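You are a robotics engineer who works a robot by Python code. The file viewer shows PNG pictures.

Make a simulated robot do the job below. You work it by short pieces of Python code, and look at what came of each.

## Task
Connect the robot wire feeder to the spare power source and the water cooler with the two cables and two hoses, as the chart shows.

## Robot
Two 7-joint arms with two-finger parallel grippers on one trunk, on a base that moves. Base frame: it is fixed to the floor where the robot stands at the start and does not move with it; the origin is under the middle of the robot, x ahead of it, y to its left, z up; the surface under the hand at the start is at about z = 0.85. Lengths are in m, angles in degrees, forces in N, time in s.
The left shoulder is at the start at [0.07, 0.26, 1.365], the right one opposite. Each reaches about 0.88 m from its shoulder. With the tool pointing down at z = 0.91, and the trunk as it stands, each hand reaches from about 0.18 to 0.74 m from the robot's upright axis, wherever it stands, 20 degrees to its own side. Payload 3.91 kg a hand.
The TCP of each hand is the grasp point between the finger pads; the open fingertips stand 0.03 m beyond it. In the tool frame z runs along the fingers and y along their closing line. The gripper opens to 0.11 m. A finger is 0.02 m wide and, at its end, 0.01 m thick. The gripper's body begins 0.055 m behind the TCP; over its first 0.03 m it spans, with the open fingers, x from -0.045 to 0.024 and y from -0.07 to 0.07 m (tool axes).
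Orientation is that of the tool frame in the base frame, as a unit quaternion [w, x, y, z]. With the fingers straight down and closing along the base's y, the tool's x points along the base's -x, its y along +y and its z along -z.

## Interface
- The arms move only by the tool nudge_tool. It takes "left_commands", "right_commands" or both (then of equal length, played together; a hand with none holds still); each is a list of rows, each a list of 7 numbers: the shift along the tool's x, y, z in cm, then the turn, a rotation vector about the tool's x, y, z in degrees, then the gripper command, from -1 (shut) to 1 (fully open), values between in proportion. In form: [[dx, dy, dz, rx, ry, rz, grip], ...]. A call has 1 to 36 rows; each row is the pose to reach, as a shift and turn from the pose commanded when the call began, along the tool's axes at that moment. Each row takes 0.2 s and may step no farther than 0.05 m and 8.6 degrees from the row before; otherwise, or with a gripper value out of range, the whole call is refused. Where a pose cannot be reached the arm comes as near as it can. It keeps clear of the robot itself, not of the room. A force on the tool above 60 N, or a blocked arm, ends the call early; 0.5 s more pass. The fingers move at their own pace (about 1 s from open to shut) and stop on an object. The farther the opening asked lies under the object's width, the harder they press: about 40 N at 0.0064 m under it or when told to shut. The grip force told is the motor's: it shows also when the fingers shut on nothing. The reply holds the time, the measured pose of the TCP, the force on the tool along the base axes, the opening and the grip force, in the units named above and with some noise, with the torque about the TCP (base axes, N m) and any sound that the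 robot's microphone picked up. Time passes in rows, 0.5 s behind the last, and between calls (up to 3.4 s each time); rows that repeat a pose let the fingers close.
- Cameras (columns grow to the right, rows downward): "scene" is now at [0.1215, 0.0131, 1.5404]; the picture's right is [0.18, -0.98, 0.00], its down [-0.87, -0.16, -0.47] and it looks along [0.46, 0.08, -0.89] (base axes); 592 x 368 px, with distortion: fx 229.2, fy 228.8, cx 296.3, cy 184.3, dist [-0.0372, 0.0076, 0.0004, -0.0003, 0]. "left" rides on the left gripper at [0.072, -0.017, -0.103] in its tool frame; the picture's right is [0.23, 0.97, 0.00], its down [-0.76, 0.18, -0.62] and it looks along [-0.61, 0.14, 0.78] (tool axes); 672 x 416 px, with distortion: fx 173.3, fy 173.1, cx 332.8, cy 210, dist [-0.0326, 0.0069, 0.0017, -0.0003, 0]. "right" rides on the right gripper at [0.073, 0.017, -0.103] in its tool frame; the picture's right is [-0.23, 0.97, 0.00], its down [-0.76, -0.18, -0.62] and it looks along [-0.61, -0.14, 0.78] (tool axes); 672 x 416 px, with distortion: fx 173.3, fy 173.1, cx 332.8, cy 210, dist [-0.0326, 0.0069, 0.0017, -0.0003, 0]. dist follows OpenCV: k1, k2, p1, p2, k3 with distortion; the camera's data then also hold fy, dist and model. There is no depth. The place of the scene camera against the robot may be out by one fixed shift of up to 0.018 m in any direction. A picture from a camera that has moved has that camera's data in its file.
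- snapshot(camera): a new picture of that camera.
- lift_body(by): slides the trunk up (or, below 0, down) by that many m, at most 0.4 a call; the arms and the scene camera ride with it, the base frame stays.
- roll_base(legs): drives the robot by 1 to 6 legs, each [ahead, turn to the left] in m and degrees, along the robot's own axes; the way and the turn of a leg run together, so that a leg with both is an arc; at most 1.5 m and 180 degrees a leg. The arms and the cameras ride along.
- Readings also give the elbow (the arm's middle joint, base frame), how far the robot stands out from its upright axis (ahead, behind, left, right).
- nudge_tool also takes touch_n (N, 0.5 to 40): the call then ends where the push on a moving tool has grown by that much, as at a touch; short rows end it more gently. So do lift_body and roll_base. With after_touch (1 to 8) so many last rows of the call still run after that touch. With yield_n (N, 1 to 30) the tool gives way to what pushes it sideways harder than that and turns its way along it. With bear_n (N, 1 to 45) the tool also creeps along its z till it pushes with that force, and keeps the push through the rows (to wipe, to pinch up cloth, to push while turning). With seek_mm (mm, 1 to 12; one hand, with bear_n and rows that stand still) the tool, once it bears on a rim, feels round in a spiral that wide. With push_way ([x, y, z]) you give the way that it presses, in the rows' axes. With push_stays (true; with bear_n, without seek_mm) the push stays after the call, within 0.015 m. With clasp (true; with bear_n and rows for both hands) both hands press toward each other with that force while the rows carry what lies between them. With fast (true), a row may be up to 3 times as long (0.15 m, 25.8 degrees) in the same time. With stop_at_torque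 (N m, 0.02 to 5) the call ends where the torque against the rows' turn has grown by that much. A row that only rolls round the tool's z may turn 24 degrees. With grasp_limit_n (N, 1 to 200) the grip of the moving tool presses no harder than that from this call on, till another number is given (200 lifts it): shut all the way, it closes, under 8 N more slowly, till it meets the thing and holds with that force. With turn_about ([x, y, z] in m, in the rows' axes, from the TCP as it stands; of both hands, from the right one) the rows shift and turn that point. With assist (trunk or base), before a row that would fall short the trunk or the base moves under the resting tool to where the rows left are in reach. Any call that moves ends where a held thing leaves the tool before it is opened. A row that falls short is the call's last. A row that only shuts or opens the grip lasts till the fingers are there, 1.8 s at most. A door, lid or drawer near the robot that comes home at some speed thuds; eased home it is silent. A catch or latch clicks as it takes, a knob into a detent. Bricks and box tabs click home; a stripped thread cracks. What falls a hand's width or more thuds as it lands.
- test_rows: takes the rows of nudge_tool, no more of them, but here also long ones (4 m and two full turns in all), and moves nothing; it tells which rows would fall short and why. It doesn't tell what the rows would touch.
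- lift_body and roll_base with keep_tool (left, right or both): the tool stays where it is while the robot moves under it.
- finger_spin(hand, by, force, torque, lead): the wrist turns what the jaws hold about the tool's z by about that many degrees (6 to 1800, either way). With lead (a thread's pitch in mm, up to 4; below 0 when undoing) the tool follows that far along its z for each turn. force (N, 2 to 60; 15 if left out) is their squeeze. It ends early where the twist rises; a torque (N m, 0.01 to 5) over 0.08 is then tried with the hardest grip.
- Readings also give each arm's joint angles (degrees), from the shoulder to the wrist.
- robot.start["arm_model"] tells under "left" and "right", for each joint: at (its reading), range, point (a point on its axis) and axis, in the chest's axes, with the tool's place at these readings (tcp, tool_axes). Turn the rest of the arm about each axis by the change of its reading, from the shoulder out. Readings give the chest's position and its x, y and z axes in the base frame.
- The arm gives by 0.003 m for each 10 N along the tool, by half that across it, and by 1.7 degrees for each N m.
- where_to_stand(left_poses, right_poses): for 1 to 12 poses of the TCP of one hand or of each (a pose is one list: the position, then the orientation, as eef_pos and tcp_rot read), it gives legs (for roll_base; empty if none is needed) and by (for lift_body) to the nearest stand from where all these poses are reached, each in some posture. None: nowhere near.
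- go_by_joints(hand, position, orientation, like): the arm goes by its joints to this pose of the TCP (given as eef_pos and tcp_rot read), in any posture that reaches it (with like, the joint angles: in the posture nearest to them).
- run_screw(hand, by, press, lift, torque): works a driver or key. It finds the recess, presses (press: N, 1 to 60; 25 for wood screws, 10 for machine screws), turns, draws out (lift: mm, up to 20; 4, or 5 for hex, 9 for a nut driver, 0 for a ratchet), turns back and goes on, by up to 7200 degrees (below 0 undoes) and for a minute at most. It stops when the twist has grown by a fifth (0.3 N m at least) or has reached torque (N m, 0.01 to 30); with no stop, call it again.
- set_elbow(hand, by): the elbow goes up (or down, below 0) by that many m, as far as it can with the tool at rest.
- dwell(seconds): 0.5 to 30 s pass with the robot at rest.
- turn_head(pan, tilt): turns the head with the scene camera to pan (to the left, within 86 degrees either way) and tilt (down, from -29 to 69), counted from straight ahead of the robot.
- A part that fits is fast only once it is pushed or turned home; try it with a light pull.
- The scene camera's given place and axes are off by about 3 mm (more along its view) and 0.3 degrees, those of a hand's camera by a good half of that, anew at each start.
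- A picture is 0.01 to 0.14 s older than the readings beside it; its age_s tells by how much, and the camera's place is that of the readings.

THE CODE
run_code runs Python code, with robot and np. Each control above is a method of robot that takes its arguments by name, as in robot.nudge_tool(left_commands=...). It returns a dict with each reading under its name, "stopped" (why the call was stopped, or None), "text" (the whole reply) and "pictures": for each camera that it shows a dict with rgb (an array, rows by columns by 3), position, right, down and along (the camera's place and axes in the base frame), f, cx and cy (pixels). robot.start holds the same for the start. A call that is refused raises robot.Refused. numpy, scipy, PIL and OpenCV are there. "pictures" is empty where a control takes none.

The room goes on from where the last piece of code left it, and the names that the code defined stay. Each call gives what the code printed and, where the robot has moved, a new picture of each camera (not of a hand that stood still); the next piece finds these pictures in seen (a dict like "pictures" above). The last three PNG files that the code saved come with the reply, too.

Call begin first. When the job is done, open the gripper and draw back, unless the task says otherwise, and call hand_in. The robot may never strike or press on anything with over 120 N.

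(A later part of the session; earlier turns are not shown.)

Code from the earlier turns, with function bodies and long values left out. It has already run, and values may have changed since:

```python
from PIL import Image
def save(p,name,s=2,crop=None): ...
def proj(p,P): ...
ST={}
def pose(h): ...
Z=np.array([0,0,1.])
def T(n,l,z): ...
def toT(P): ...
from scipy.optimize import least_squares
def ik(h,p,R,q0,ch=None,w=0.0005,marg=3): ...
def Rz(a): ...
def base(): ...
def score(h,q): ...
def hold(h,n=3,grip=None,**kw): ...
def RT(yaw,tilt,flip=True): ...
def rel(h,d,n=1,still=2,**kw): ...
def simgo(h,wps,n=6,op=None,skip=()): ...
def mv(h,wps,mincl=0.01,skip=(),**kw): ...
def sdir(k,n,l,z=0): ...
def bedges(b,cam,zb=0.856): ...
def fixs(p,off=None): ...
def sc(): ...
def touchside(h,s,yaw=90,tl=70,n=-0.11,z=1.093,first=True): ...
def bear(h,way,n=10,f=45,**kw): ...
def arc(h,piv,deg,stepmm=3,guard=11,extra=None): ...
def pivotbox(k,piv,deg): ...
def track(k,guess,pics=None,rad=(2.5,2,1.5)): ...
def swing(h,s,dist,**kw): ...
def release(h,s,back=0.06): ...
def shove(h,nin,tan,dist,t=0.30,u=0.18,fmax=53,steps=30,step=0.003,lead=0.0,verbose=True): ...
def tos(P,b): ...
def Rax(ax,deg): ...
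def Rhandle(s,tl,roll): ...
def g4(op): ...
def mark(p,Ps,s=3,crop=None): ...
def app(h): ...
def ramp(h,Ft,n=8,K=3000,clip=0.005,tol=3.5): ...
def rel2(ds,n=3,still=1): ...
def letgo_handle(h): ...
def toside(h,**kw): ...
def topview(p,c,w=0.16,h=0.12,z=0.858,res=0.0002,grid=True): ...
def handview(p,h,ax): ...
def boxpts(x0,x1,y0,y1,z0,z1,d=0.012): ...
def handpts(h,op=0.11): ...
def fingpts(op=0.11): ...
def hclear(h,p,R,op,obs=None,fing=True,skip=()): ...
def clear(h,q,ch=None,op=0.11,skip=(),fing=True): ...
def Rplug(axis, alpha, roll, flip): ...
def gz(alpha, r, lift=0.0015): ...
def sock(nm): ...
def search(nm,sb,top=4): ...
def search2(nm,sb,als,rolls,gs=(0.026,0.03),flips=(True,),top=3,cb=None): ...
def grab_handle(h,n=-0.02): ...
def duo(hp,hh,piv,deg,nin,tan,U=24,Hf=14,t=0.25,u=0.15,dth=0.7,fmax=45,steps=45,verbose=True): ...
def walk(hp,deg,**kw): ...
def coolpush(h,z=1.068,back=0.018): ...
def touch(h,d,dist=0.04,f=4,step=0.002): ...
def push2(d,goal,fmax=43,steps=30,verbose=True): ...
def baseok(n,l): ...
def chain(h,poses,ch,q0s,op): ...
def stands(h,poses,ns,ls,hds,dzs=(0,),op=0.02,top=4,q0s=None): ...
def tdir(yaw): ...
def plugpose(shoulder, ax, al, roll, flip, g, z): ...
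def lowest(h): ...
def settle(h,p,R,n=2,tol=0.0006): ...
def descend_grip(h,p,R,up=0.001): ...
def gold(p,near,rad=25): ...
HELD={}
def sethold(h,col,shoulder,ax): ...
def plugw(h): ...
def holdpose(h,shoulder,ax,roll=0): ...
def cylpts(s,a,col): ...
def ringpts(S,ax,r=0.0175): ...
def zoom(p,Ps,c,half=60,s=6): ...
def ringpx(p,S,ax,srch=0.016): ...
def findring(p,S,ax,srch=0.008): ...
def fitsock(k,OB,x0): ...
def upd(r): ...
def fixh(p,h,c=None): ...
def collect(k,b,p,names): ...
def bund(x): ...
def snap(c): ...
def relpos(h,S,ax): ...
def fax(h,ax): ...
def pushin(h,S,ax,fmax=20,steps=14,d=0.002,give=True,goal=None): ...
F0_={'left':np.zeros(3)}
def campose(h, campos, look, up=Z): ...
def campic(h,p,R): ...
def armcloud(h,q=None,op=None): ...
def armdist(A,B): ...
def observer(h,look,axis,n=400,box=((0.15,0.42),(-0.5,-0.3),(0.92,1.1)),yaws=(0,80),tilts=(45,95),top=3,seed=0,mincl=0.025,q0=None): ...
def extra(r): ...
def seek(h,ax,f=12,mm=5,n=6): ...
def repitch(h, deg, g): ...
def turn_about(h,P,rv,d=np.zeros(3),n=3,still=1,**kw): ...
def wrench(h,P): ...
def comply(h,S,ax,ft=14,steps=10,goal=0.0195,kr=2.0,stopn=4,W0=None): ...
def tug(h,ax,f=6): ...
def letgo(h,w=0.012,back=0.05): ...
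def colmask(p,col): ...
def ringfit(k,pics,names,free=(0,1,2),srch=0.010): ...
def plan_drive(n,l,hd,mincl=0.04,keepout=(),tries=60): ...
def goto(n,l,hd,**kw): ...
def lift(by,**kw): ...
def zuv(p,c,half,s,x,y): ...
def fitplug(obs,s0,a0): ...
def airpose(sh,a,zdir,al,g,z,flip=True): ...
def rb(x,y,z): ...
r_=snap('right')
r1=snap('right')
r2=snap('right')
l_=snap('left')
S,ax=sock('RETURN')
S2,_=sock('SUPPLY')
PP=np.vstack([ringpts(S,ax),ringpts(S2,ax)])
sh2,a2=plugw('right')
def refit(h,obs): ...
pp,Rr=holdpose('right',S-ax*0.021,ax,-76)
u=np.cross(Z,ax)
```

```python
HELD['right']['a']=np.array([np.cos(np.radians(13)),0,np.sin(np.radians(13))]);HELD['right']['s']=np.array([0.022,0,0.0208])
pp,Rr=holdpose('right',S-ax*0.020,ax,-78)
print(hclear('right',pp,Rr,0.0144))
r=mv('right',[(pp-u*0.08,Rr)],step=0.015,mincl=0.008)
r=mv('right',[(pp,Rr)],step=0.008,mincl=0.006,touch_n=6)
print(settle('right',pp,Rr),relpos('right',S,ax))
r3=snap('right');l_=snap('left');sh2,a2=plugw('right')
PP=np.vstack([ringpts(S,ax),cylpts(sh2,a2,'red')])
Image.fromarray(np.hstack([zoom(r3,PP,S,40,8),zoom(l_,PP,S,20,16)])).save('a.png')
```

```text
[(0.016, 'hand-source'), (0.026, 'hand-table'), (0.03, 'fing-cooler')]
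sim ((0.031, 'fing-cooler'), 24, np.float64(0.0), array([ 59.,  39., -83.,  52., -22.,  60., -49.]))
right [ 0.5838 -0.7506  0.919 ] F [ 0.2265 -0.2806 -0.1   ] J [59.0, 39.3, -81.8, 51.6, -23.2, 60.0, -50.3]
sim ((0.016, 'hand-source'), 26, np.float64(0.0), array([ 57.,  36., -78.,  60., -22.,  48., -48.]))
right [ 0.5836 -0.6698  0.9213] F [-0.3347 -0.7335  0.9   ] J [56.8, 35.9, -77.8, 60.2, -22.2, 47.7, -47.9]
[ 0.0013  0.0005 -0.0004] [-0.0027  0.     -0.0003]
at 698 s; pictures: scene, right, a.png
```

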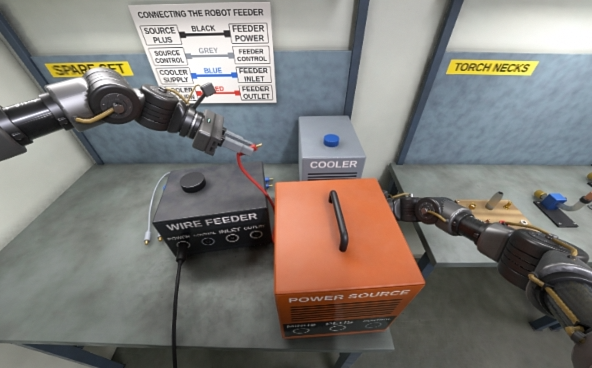

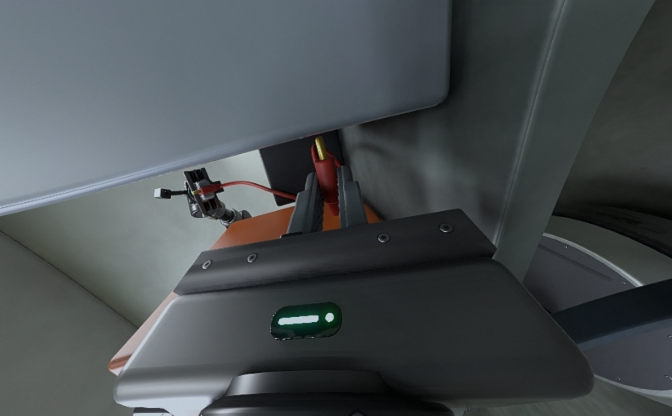

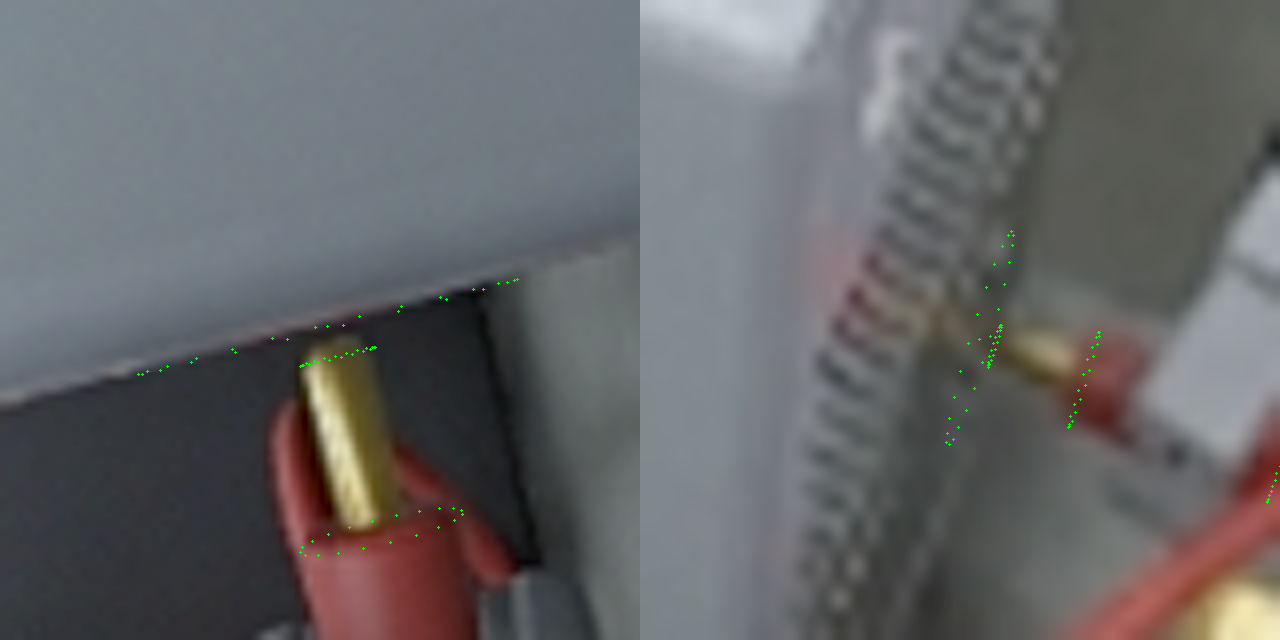

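```python
hold('right',3);print(fax('right',ax),F0_)
W0=wrench('right',S)
pushin('right',S,ax,fmax=7,steps=8,d=0.002)
```

```text
[0.5 0.7 0.4] {'left': array([0., 0., 0.])}
0 [-0.0009  0.0006  0.0013] [0.2 0.3 0.4] [-0.01, 0.0, 0.01] 
1 [0.0015 0.0003 0.0005] [ 2.3 -0.5  2.2] [-0.1, 0.09, 0.06] 
2 [ 0.0029  0.0005 -0.0003] [ 1.5 -0.9  4.7] [-0.09, 0.14, 0.08] 
3 [ 0.0039  0.0012 -0.0008] [ 4.6 -0.7  3. ] [-0.05, 0.09, 0.12] 
4 [ 0.0077  0.0007 -0.0015] [ 3.9 -1.   1.3] [-0.01, 0.05, 0.15] 
5 [ 0.0079  0.0011 -0.0014] [4.5 0.  2.1] [-0.03, 0.08, 0.13] 
6 [ 0.0079  0.001  -0.0005] [ 7.  -0.6  2.8] [-0.05, 0.09, 0.18] 
7 [ 0.0099  0.0008 -0.0017] [10.  -0.2  1.2] [-0.03, 0.1, 0.19]
at 706 s; pictures: scene, right
```

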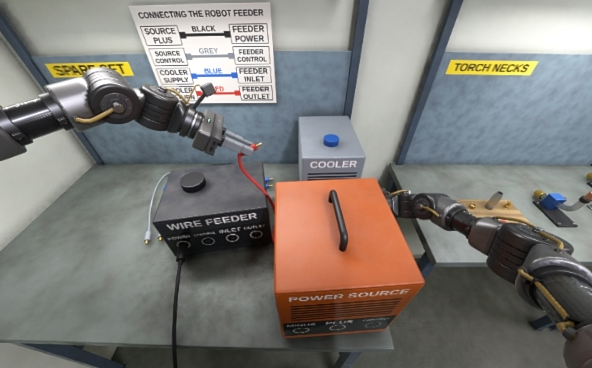

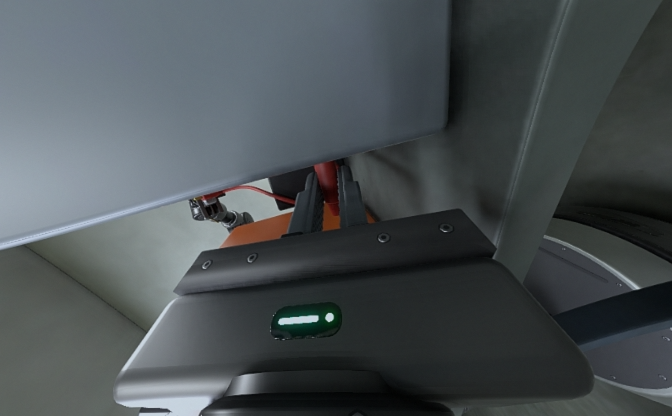

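```python
comply('right',S,ax,ft=24,steps=8,kr=3,stopn=2)
l_=snap('left');sh2,a2=plugw('right')
PP=np.vstack([ringpts(S,ax),cylpts(sh2,a2,'red')])
Image.fromarray(np.hstack([zoom(l_,None,S,20,16),zoom(l_,PP,S,20,16)])).save('a.png')
```

```text
0 [ 0.0104  0.0023 -0.0006] F [12.5  0.2 -0.5] M(u,z) -0.01 0.11 pitch -0.3 
  >> heard: snap
1 [ 0.0147 -0.0003 -0.0009] F [10.5  0.5 -0.9] M(u,z) 0.04 0.05 pitch -0.3 
2 [ 0.0148 -0.0003 -0.0009] F [15.4  0.7 -0.3] M(u,z) -0.04 0.04 pitch -0.3 
3 [ 0.0148 -0.0002 -0.001 ] F [19.5  1.2 -1.6] M(u,z) -0.02 -0.0 pitch -0.5 
4 [ 0.0146  0.001  -0.0014] F [24.9  1.  -1.2] M(u,z) 0.01 -0.02 pitch -0.5 
5 [ 0.0146  0.001  -0.0014] F [25.   0.1 -2.5] M(u,z) 0.0 -0.05 pitch -0.5 
6 [ 0.0146  0.001  -0.0014] F [21.5  1.6  1.3] M(u,z) -0.04 0.04 pitch -0.6
at 714 s; pictures: scene, right, a.png
```

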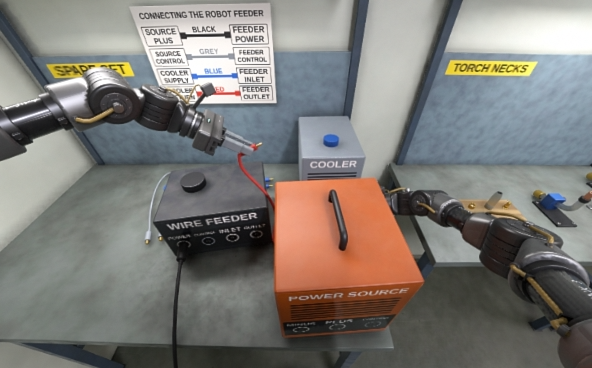

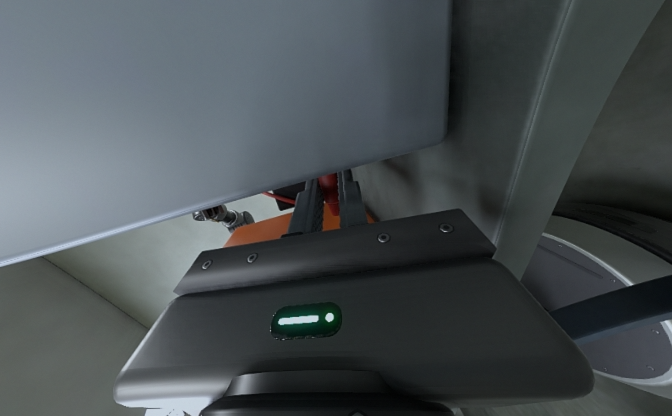

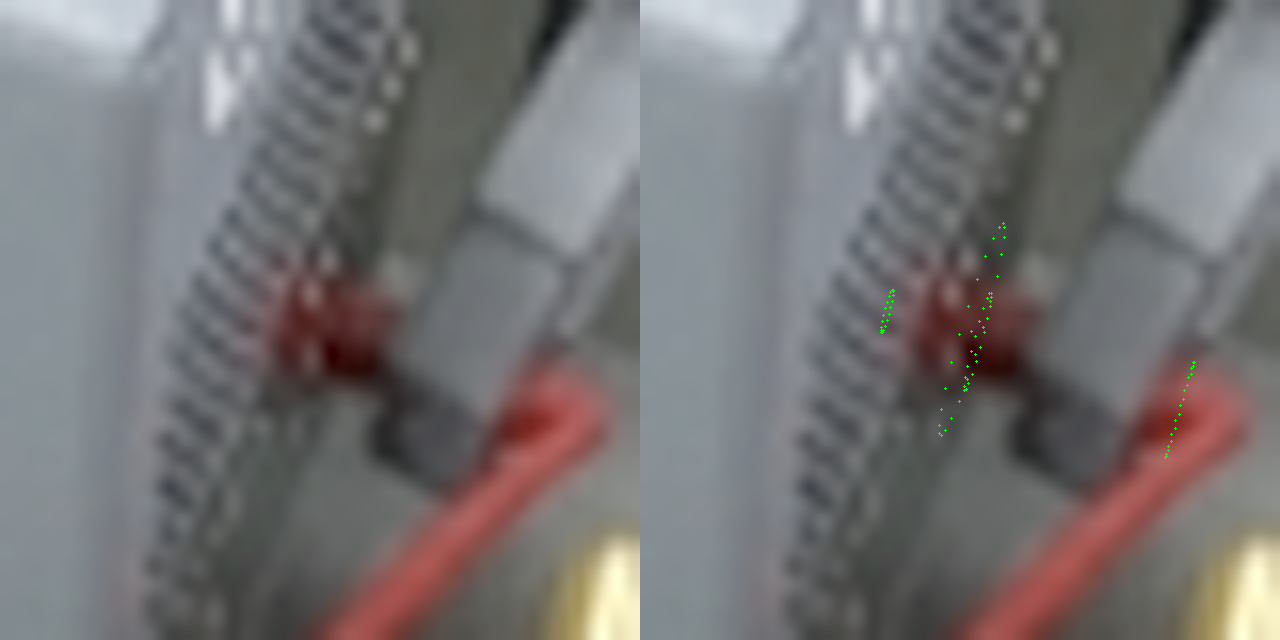

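```python
print(tug('right',ax,5))
comply('right',S,ax,ft=12,steps=3,kr=1,stopn=2)
rel('right',ax*float(-(app('right')@ax)/2500),n=2,still=1)
hold('right',4,grip=g4(0.028));p,R=pose('right')
r=mv('right',[(p-u*0.05-ax*0.004+Z*0.005,R),(p-u*0.10-ax*0.02+Z*0.01,R)],step=0.01,mincl=0.004,touch_n=8)
r=mv('right',[(T(0.55,-0.775,0.97),Rz(-20)@Rplug(ax,12,-65,True))],step=0.015,mincl=0.01)
r3=snap('right');l_=snap('left')
Image.fromarray(np.hstack([zoom(r3,None,S,40,8),zoom(l_,None,S,20,16)])).save('a.png')
```

```text
tug [-5.4 -0.8  1.4] moved -0.0003
True
0 [ 0.0145  0.0008 -0.0014] F [5.8 0.1 0.3] M(u,z) 0.04 0.01 pitch -0.4 
1 [ 0.0146  0.0009 -0.0015] F [10.3  1.3 -0.3] M(u,z) 0.03 0.09 pitch -0.6 
2 [ 0.0146  0.0009 -0.0015] F [14.   0.6 -0.8] M(u,z) 0.01 0.05 pitch -0.6 
sim ((0.012, 'fing-cooler'), 21, np.float64(0.0), array([ 61.,  40., -84.,  50., -24.,  64., -50.]))
right [ 0.5844 -0.7704  0.93  ] F [-0.8004 -1.2163 -0.1   ] J [60.8, 40.7, -83.6, 50.6, -24.2, 62.8, -50.1]
sim ((0.045, 'fing-cooler'), 29, np.float64(0.0), array([ 55.,  58., -73.,  91., -21.,  18., -36.]))
right [ 0.5497 -0.7751  0.9672] F [0.3347 0.7335 0.5   ] J [53.1, 58.1, -70.1, 91.6, -22.3, 17.0, -36.5]
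at 729 s; pictures: scene, right, a.png
```

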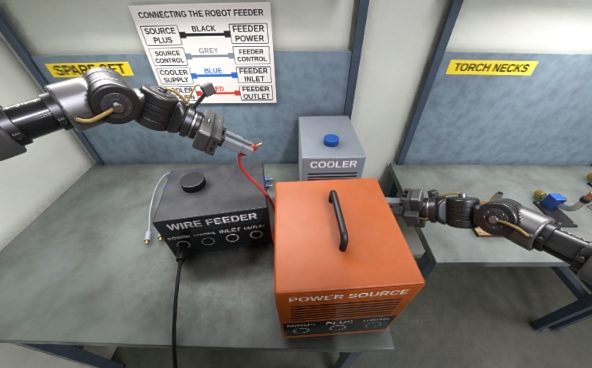

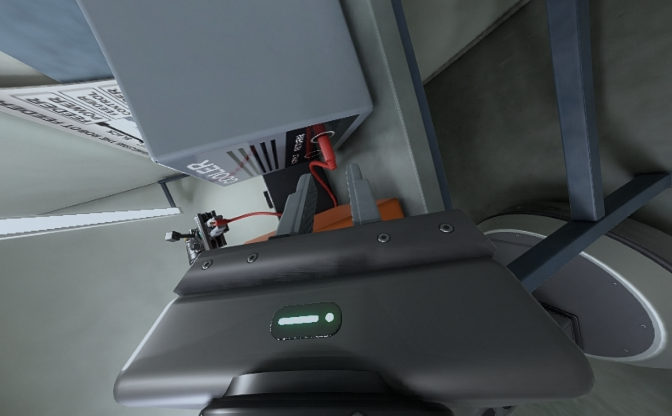

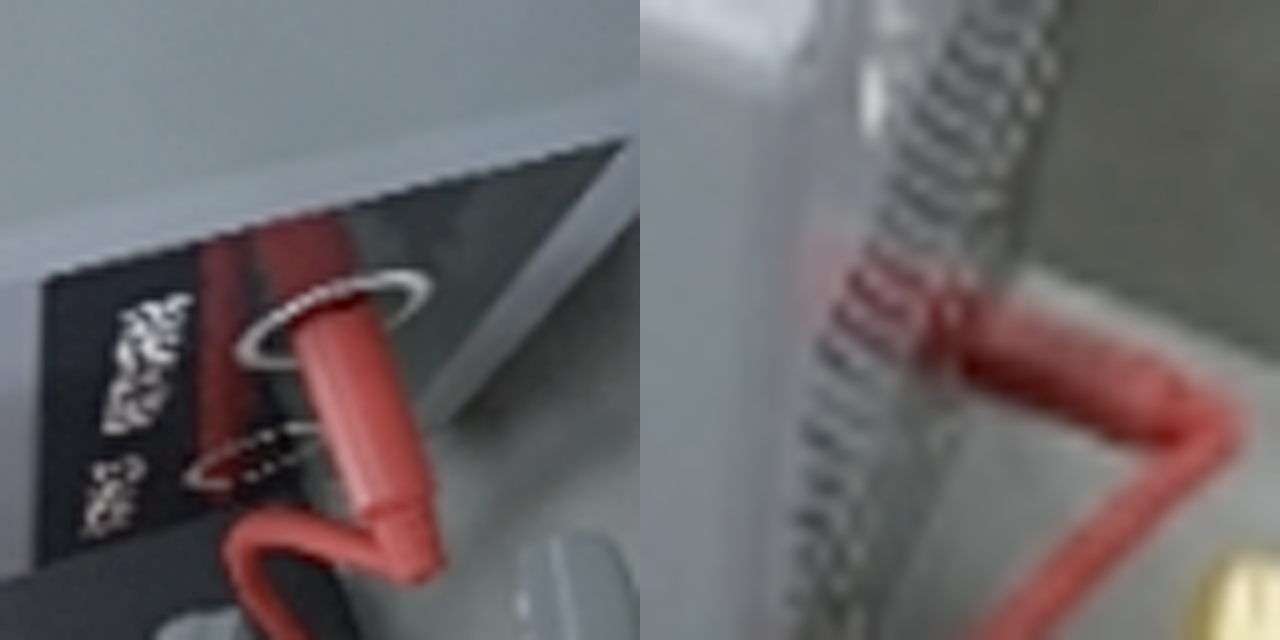

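```python
HELD.pop('right',None)
S,ax=sock('OUTLET');u=np.cross(Z,ax);print(toT(S),toT(ax))
for roll in(0,15,25,35,45,55):
    p1,R1=holdpose('left',S-ax*0.021,ax,roll);p2,_=holdpose('left',S,ax,roll)
    q,e=ik('left',p1,R1,np.array(ST['left_joint angles']))
    print(roll,hclear('left',p1,R1,0.0143,fing=False)[:2],hclear('left',p2,R1,0.0143,fing=False)[:2],q.round(),round(score('left',q)),clear('left',q,None,0.0143,fing=False)[:1])
```

```text
[ 0.4888 -0.3827  0.9165] [0.9839 0.1785 0.    ]
0 [(0.002, 'wrist-source'), (0.004, 'hand-source')] [(0.004, 'wrist-source'), (0.006, 'hand-source')] [  95.    3. -121.  116.  -79.  -35.   36.] 5 [(-0.005, 'arm-source')]
15 [(0.023, 'hand-source'), (0.041, 'hand-feeder')] [(0.025, 'hand-feeder'), (0.025, 'hand-source')] [  89.   17. -114.  121.  -70.  -48.   27.] 14 [(0.023, 'hand-source')]
25 [(0.035, 'hand-source'), (0.036, 'hand-feeder')] [(0.016, 'hand-feeder'), (0.037, 'hand-source')] [  81.   28. -106.  124.  -56.  -54.    8.] 20 [(0.035, 'hand-source')]
35 [(0.031, 'hand-feeder'), (0.048, 'hand-source')] [(0.011, 'hand-feeder'), (0.05, 'hand-source')] [  71.   39. -100.  125.  -31.  -54.  -18.] 19 [(0.031, 'hand-feeder')]
45 [(0.028, 'hand-feeder'), (0.061, 'hand-source')] [(0.008, 'hand-feeder'), (0.063, 'hand-source')] [ 61.  45. -98. 124.  -8. -48. -38.] 20 [(0.028, 'hand-feeder')]
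55 [(0.028, 'hand-feeder'), (0.053, 'hand-table')] [(0.007, 'hand-feeder'), (0.053, 'hand-table')] [ 54.  48. -96. 122.   7. -38. -48.] 22 [(0.028, 'hand-feeder')]
at 729 s; pictures: none, as the robot has not moved
```

```python
pp,Rl=holdpose('left',S-ax*0.021,ax,20)
w=[(T(0.46,-0.35,1.16),RT(-35,42)),(pp-ax*0.035+Z*0.14+u*0.02,Rl),(pp-ax*0.035+Z*0.03,Rl)]
print(simgo('left',w))
r=mv('left',w[:2],step=0.02,mincl=0.015)
s=sc();save(s,'a.png',3,crop=(130,100,400,330))
```

```text
((0.025, 'hand-source'), 2, np.float64(0.0), array([  97.,   13., -120.,  132.,  -69.,  -51.,   43.]))
sim ((0.047, 'hand-source'), 2, np.float64(0.0), array([ 114.,   18., -113.,  142.,  -71.,  -34.,   48.]))
left [ 0.3988 -0.3743  1.0778] F [-1.1337 -0.2735  2.2   ] J [116.3, 16.3, -115.7, 141.9, -68.6, -33.9, 49.2]
at 733 s; pictures: scene, left, a.png
```

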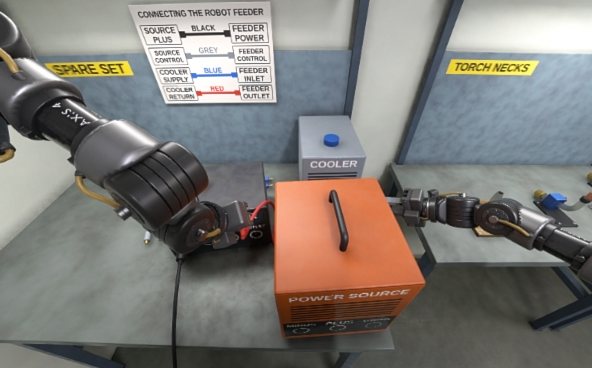

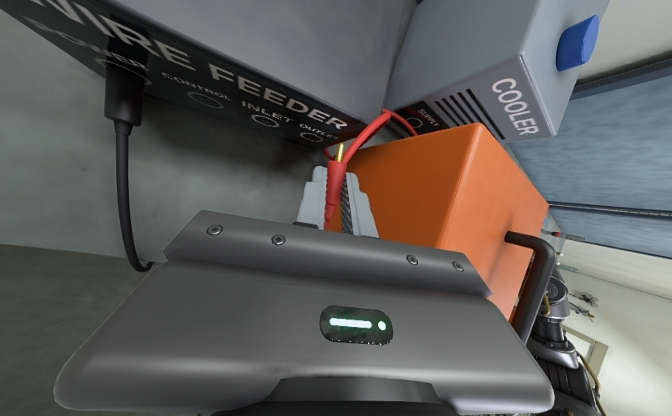

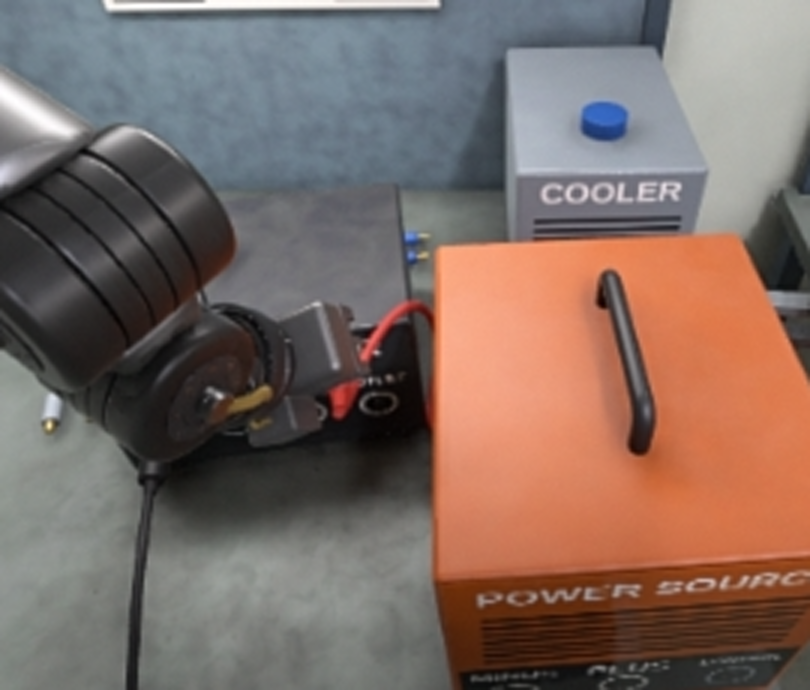

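```python
l_=snap('left');save(l_,'b.png',5,crop=(260,80,460,250))
r=mv('right',[(T(0.55,-0.80,1.22),None)],step=0.03,mincl=0.02)
o=observer('right',S-ax*0.03,ax,n=500,box=((0.35,0.62),(-0.56,-0.44),(1.14,1.25)),yaws=(60,150),tilts=(20,70),q0=ST['right_joint angles'])
```

```text
sim ((0.057, 'fing-source'), 37, np.float64(0.0), array([ 80.,  64., -61., 100., -47.,  21., -17.]))
right [ 0.5497 -0.799   1.2205] F [ 0.3347  0.7335 -0.5   ] J [79.8, 64.0, -60.4, 99.4, -47.6, 20.7, -17.1]
[ 0.5677 -0.5471  1.141 ] [ 0.1218  0.5387 -0.8337] L 0.405 armdist 0.188 [104.  22. -96.  82. -56.  20. -97.]
[ 0.5663 -0.5556  1.1481] [-0.2407  0.5939 -0.7677] L 0.416 armdist 0.19 [ 112.   14. -126.   66.  -29.   61. -119.]
[ 0.6004 -0.5338  1.1697] [-0.2408  0.6562 -0.7152] L 0.441 armdist 0.207 [ 109.    9. -128.   53.  -20.   70. -111.]
at 735 s; pictures: scene, right, b.png
```

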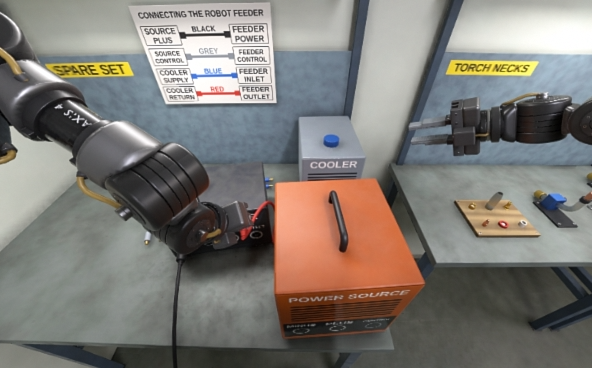

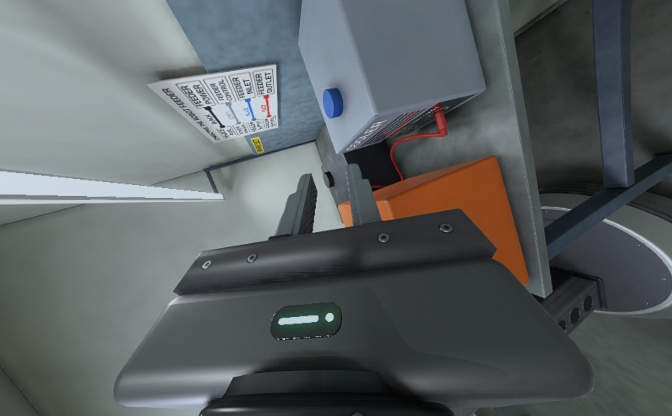

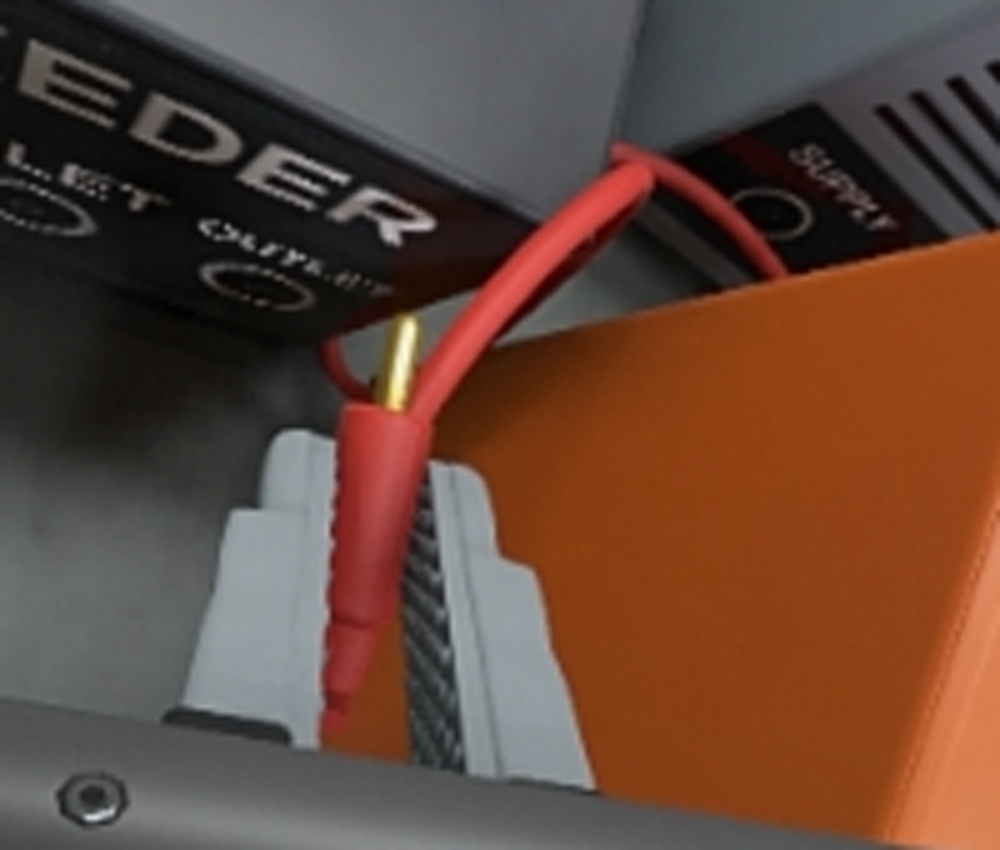

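```python
r=mv('right',[(T(0.56,-0.60,1.22),RT(75,45)),(T(0.56,-0.54,1.17),RT(85,35))],step=0.03,mincl=0.02,grip=-1)
r=mv('left',[(pp-ax*0.09+Z*0.07+u*0.03,Rl),(pp-ax*0.09+Z*0.0+u*0.02,Rl)],step=0.015,mincl=0.015,touch_n=8)
r_=snap('right');save(r_,'b.png',3,crop=(200,20,500,260))
```

```text
sim ((0.041, 'fing-source'), 22, np.float64(0.0), array([ 104.,   21.,  -92.,   78.,  -62.,   26., -106.]))
right [ 0.5592 -0.5423  1.172 ] F [-0.1552 -0.1609 -0.2   ] J [104.5, 20.8, -91.3, 78.1, -62.3, 26.1, -106.1]
NOT MOVED ((0.036, 'arm-source'), 1, np.float64(0.162), array([ 104.,  -12., -146.,  140.,  -60.,  -62.,   74.])) left hand would fall short: row 1, 2, 3 (row 1: joint 3, 4 at its end (1 is at the shoulder); short by 0.006 m and 0.0 degrees; another posture of the arm reaches the last pose; with assist the robot looks for a place from which the rows are in reach)
at 740 s; pictures: scene, right, b.png
```

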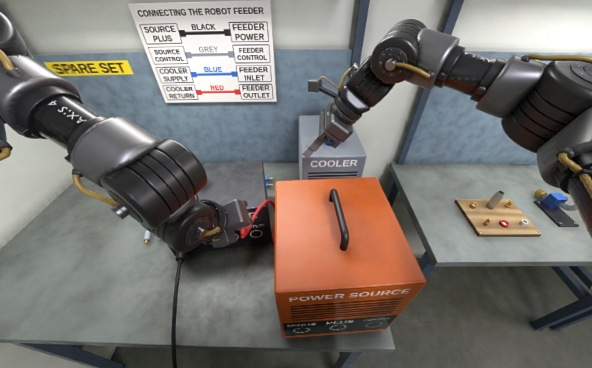

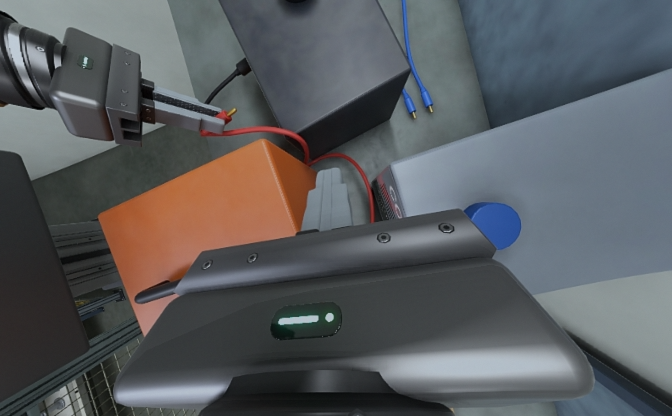

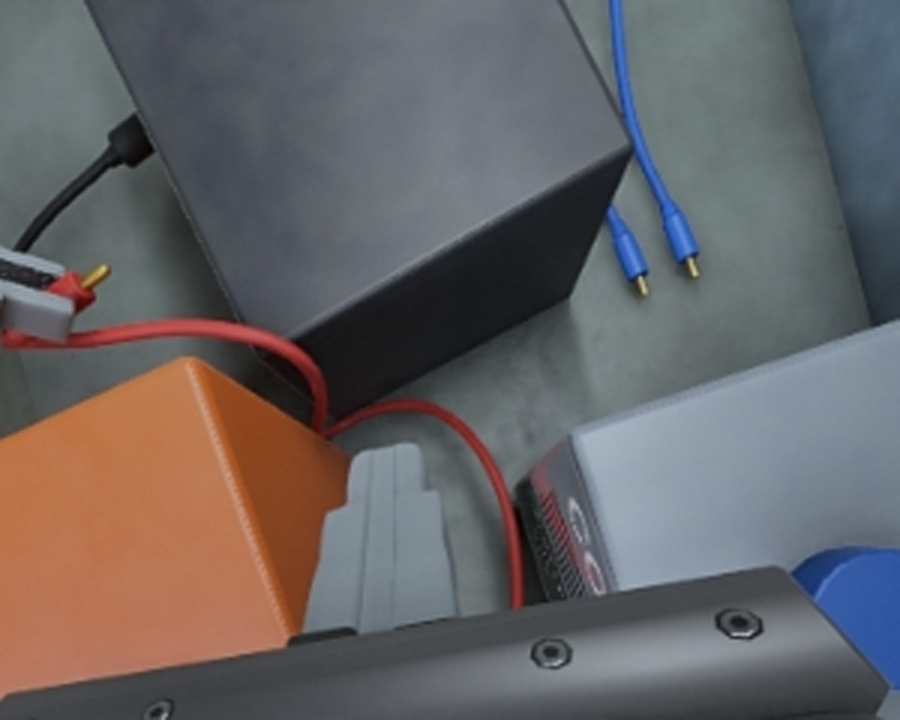

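```python
r=upd(robot.roll_base(legs=[[-0.09,0]],keep_tool='both'));print(r['stopped'],toT(base()[0]))
lift(0.06,keep_tool='both')
print(ST['left_joint angles'],ST['right_joint angles'],toT(pose('left')[0]),toT(pose('right')[0]))
w=[(pp-ax*0.09+Z*0.07+u*0.03,Rl),(pp-ax*0.09+Z*0.0+u*0.02,Rl)]
print(simgo('left',w))
```

```text
None [-0.1496 -0.4985  0.    ]
chest [0.0057, -0.5187, 1.3285] None
[103.1, 23.6, -115.2, 120.5, -56.7, -35.8, 17.2] [100.7, 6.1, -106.4, 42.4, -57.2, 42.2, -123.1] [ 0.3983 -0.3732  1.0798] [ 0.5584 -0.5431  1.1719]
((0.039, 'hand-source'), 18, np.float64(0.0), array([  84.,   21., -122.,  117.,  -43.,  -55.,    7.]))
at 745 s; pictures: scene
```

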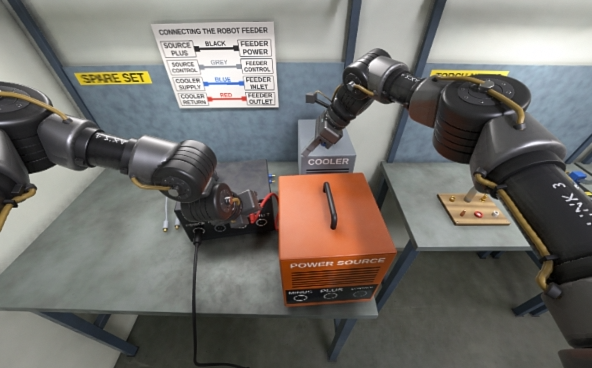

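```python
r=mv('left',w,step=0.015,mincl=0.015,touch_n=8)
r_=snap('right');l_=snap('left');sh2,a2=plugw('left')
Image.fromarray(np.hstack([zoom(r_,cylpts(sh2,a2,'red'),sh2,70,5),zoom(l_,np.vstack([cylpts(sh2,a2,'red'),ringpts(S,ax)]),sh2,70,5)])).save('a.png')
```

```text
sim ((0.039, 'hand-source'), 18, np.float64(0.0), array([  84.,   21., -122.,  117.,  -43.,  -55.,    7.]))
left [ 0.3422 -0.3815  0.9369] F [-0.668   0.2093  1.    ] J [84.1, 21.6, -121.7, 117.6, -44.6, -54.9, 7.4]
at 754 s; pictures: scene, left, a.png
```

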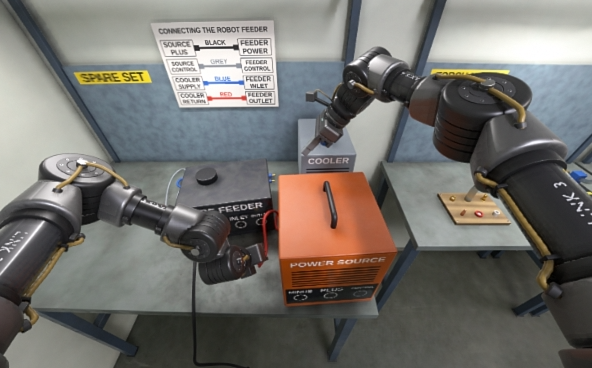

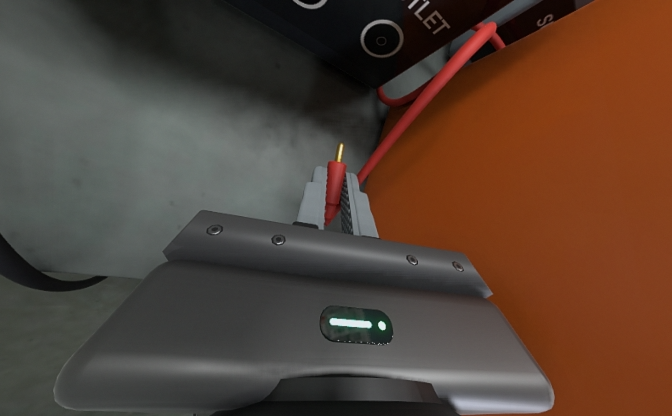

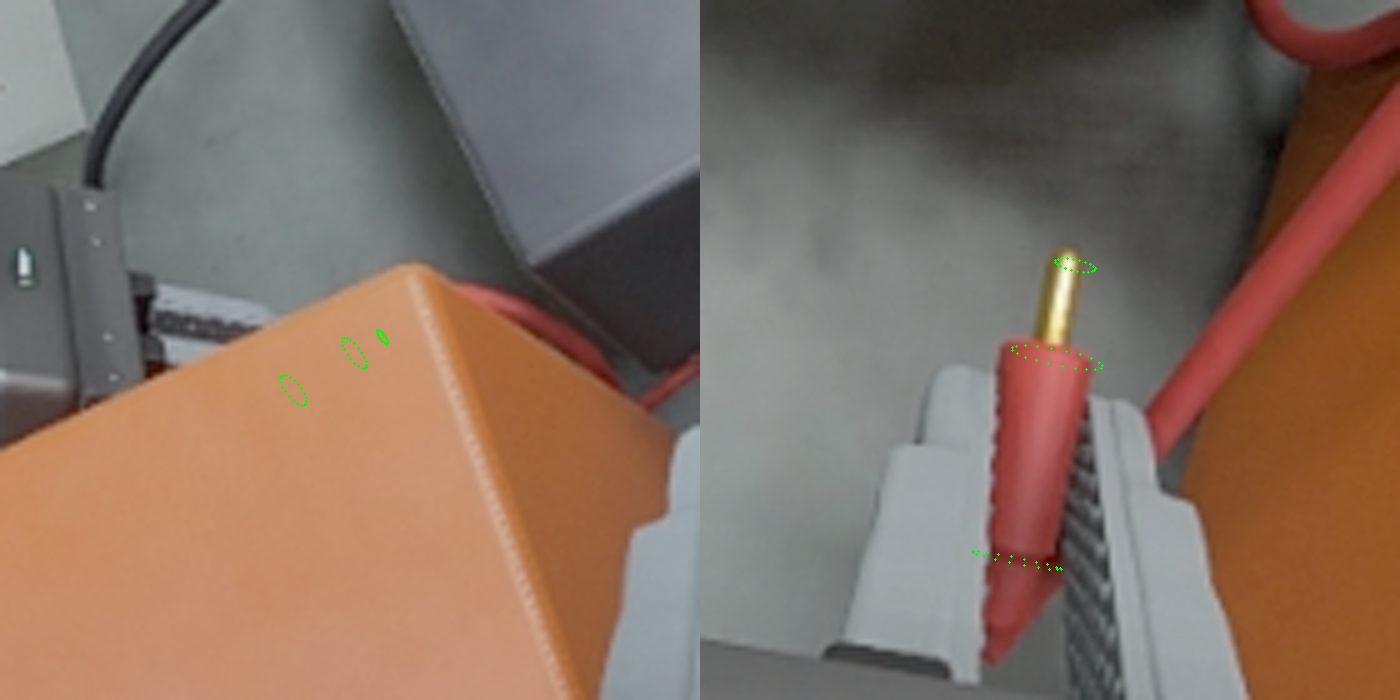

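```python
l0=l_
r=mv('left',[(pp-ax*0.03+Z*0.0,Rl)],step=0.012,mincl=0.015,touch_n=8)
l1=snap('left')
ringfit('feeder',[l0,l1],['OUTLET','INLET','FCTRL'])
S,ax=sock('OUTLET');u=np.cross(Z,ax);pp,Rl=holdpose('left',S-ax*0.021,ax,20)
r=mv('left',[(pp,Rl)],step=0.008,mincl=0.012,touch_n=6);print(settle('left',pp,Rl),relpos('left',S,ax))
r_=snap('right');l_=snap('left');sh2,a2=plugw('left');PP=np.vstack([cylpts(sh2,a2,'red'),ringpts(S,ax)])
Image.fromarray(np.hstack([zoom(r_,PP,S,25,14),zoom(l_,PP,S,50,7)])).save('a.png')
```

```text
sim ((0.026, 'hand-source'), 25, np.float64(0.0), array([  85.,   21., -121.,  106.,  -38.,  -45.,   -3.]))
left [ 0.4074 -0.3888  0.9385] F [-1.8601  1.4213 -0.6   ] J [84.4, 21.2, -120.2, 105.6, -37.1, -45.7, -4.0]
feeder [ 0.5726 -0.2563 10.9498] from start [ 0.0082  0.017  -6.4502] ['OUTLET', 'OUTLET', 'INLET'] [ 1.5  1.2  0.4 -0.8 -1.2 -0.2]
sim ((0.027, 'hand-source'), 27, np.float64(0.0), array([  85.,   21., -120.,  100.,  -35.,  -41.,   -7.]))
left [ 0.4363 -0.3832  0.9374] F [-2.2189  0.2762 -0.8   ] J [84.5, 21.5, -119.6, 100.0, -35.2, -40.7, -7.7]
[ 0.0009  0.0008 -0.0008] [-0.0038  0.0004 -0.0008]
at 759 s; pictures: scene, left, a.png
```

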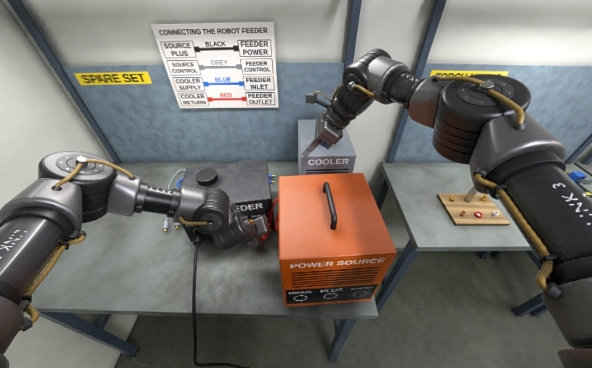

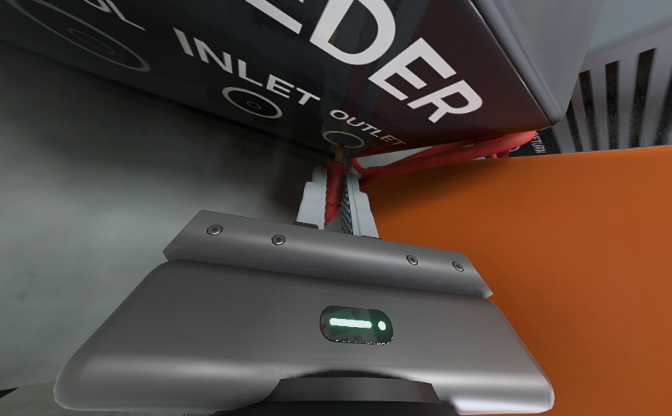

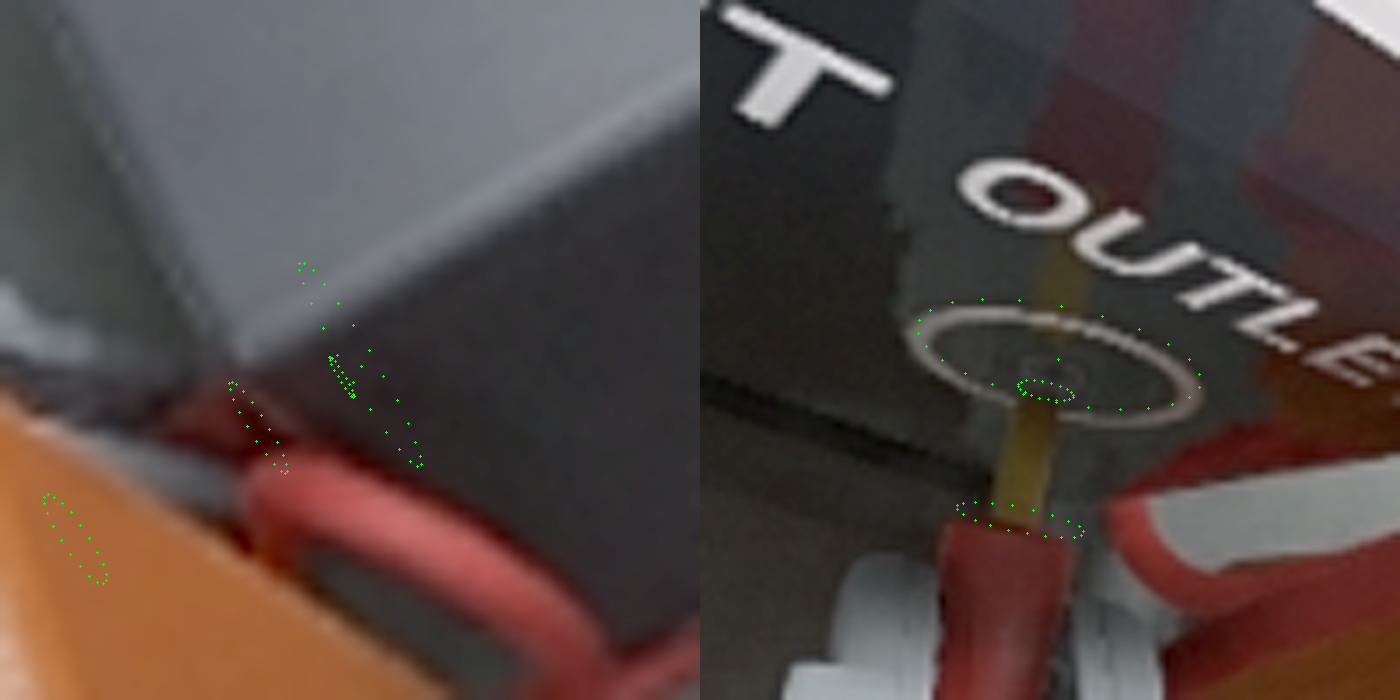

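```python
rel('left',-u*0.0012,n=1,still=2);F0_['left']=app('left');print(fax('left',ax))
pushin('left',S,ax,fmax=4,steps=7,d=0.002,give=False)
l_=snap('left');sh2,a2=plugw('left');PP=np.vstack([cylpts(sh2,a2,'red'),ringpts(S,ax)])
Image.fromarray(np.hstack([zoom(l_,None,S,30,12),zoom(l_,PP,S,30,12)])).save('a.png')
```

```text
[ 1.7 -1.9  0.6]
0 [-0.0037 -0.0011 -0.0018] [ 1.3 -1.6 -0.3] [-0.02, -0.1, -0.08] 
1 [-0.0003 -0.0013 -0.0024] [ 2.2 -1.1  1.6] [-0.03, -0.05, -0.04] 
2 [ 0.0009 -0.0012 -0.0029] [ 2.6 -2.3 -1. ] [0.08, -0.08, -0.04] 
3 [ 0.0028 -0.001  -0.0025] [ 3.7 -1.4  0.4] [0.02, -0.03, -0.06] 
4 [ 0.0032 -0.0007 -0.0017] [ 5.7 -1.8 -0.3] [-0.01, 0.02, -0.05]
at 765 s; pictures: scene, left, a.png
```

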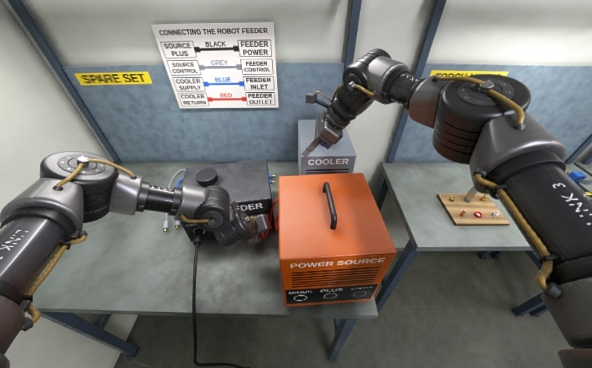

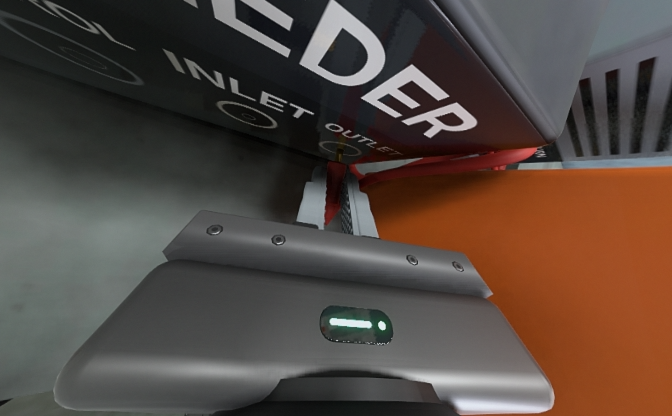

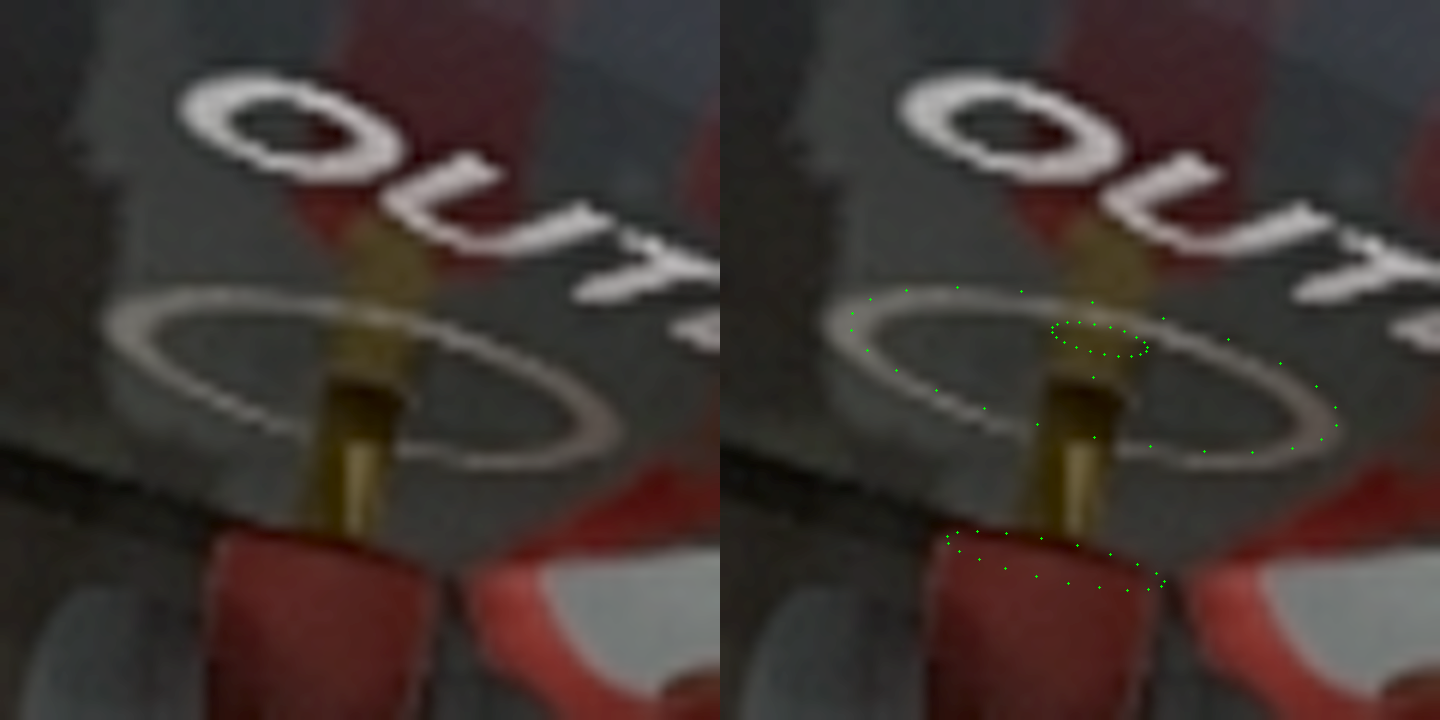

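```python
comply('left',S,ax,ft=17,steps=9,kr=3,stopn=3)
l_=snap('left');sh2,a2=plugw('left');PP=np.vstack([cylpts(sh2,a2,'red'),ringpts(S,ax)])
Image.fromarray(np.hstack([zoom(l_,None,S,30,12),zoom(l_,PP,S,30,12)])).save('a.png')
```

```text
0 [ 0.004  -0.0008 -0.0016] F [ 8.1 -1.   0.8] M(u,z) -0.14 -0.08 pitch -0.2 
1 [ 0.008  -0.002  -0.0021] F [ 7.2 -0.8  0.4] M(u,z) -0.01 0.0 pitch 0.1 
2 [ 0.0086 -0.0019 -0.0021] F [ 9.  -1.4  0.7] M(u,z) 0.01 -0.06 pitch -0.1 
3 [ 0.0104 -0.0011 -0.0015] F [11.4 -1.7  0.7] M(u,z) 0.05 -0.03 pitch 0.1 
4 [ 0.0102 -0.002  -0.0017] F [14.1 -0.2 -0. ] M(u,z) 0.01 0.02 pitch -0.6 
5 [ 0.0127 -0.001  -0.0019] F [13.4  0.7 -0.1] M(u,z) 0.05 -0.03 pitch -0.4 
  >> heard: snap
6 [ 0.0134 -0.0009 -0.0018] F [13.3  1.8 -1.5] M(u,z) 0.06 0.03 pitch -0.4 
7 [ 0.0156 -0.0017 -0.0016] F [16.1 -0.2 -0.2] M(u,z) 0.08 -0.01 pitch -0.6 
8 [ 0.0156 -0.0018 -0.0017] F [15.3 -1.7 -2.8] M(u,z) 0.07 -0.04 pitch -1.0
at 775 s; pictures: scene, left, a.png
```

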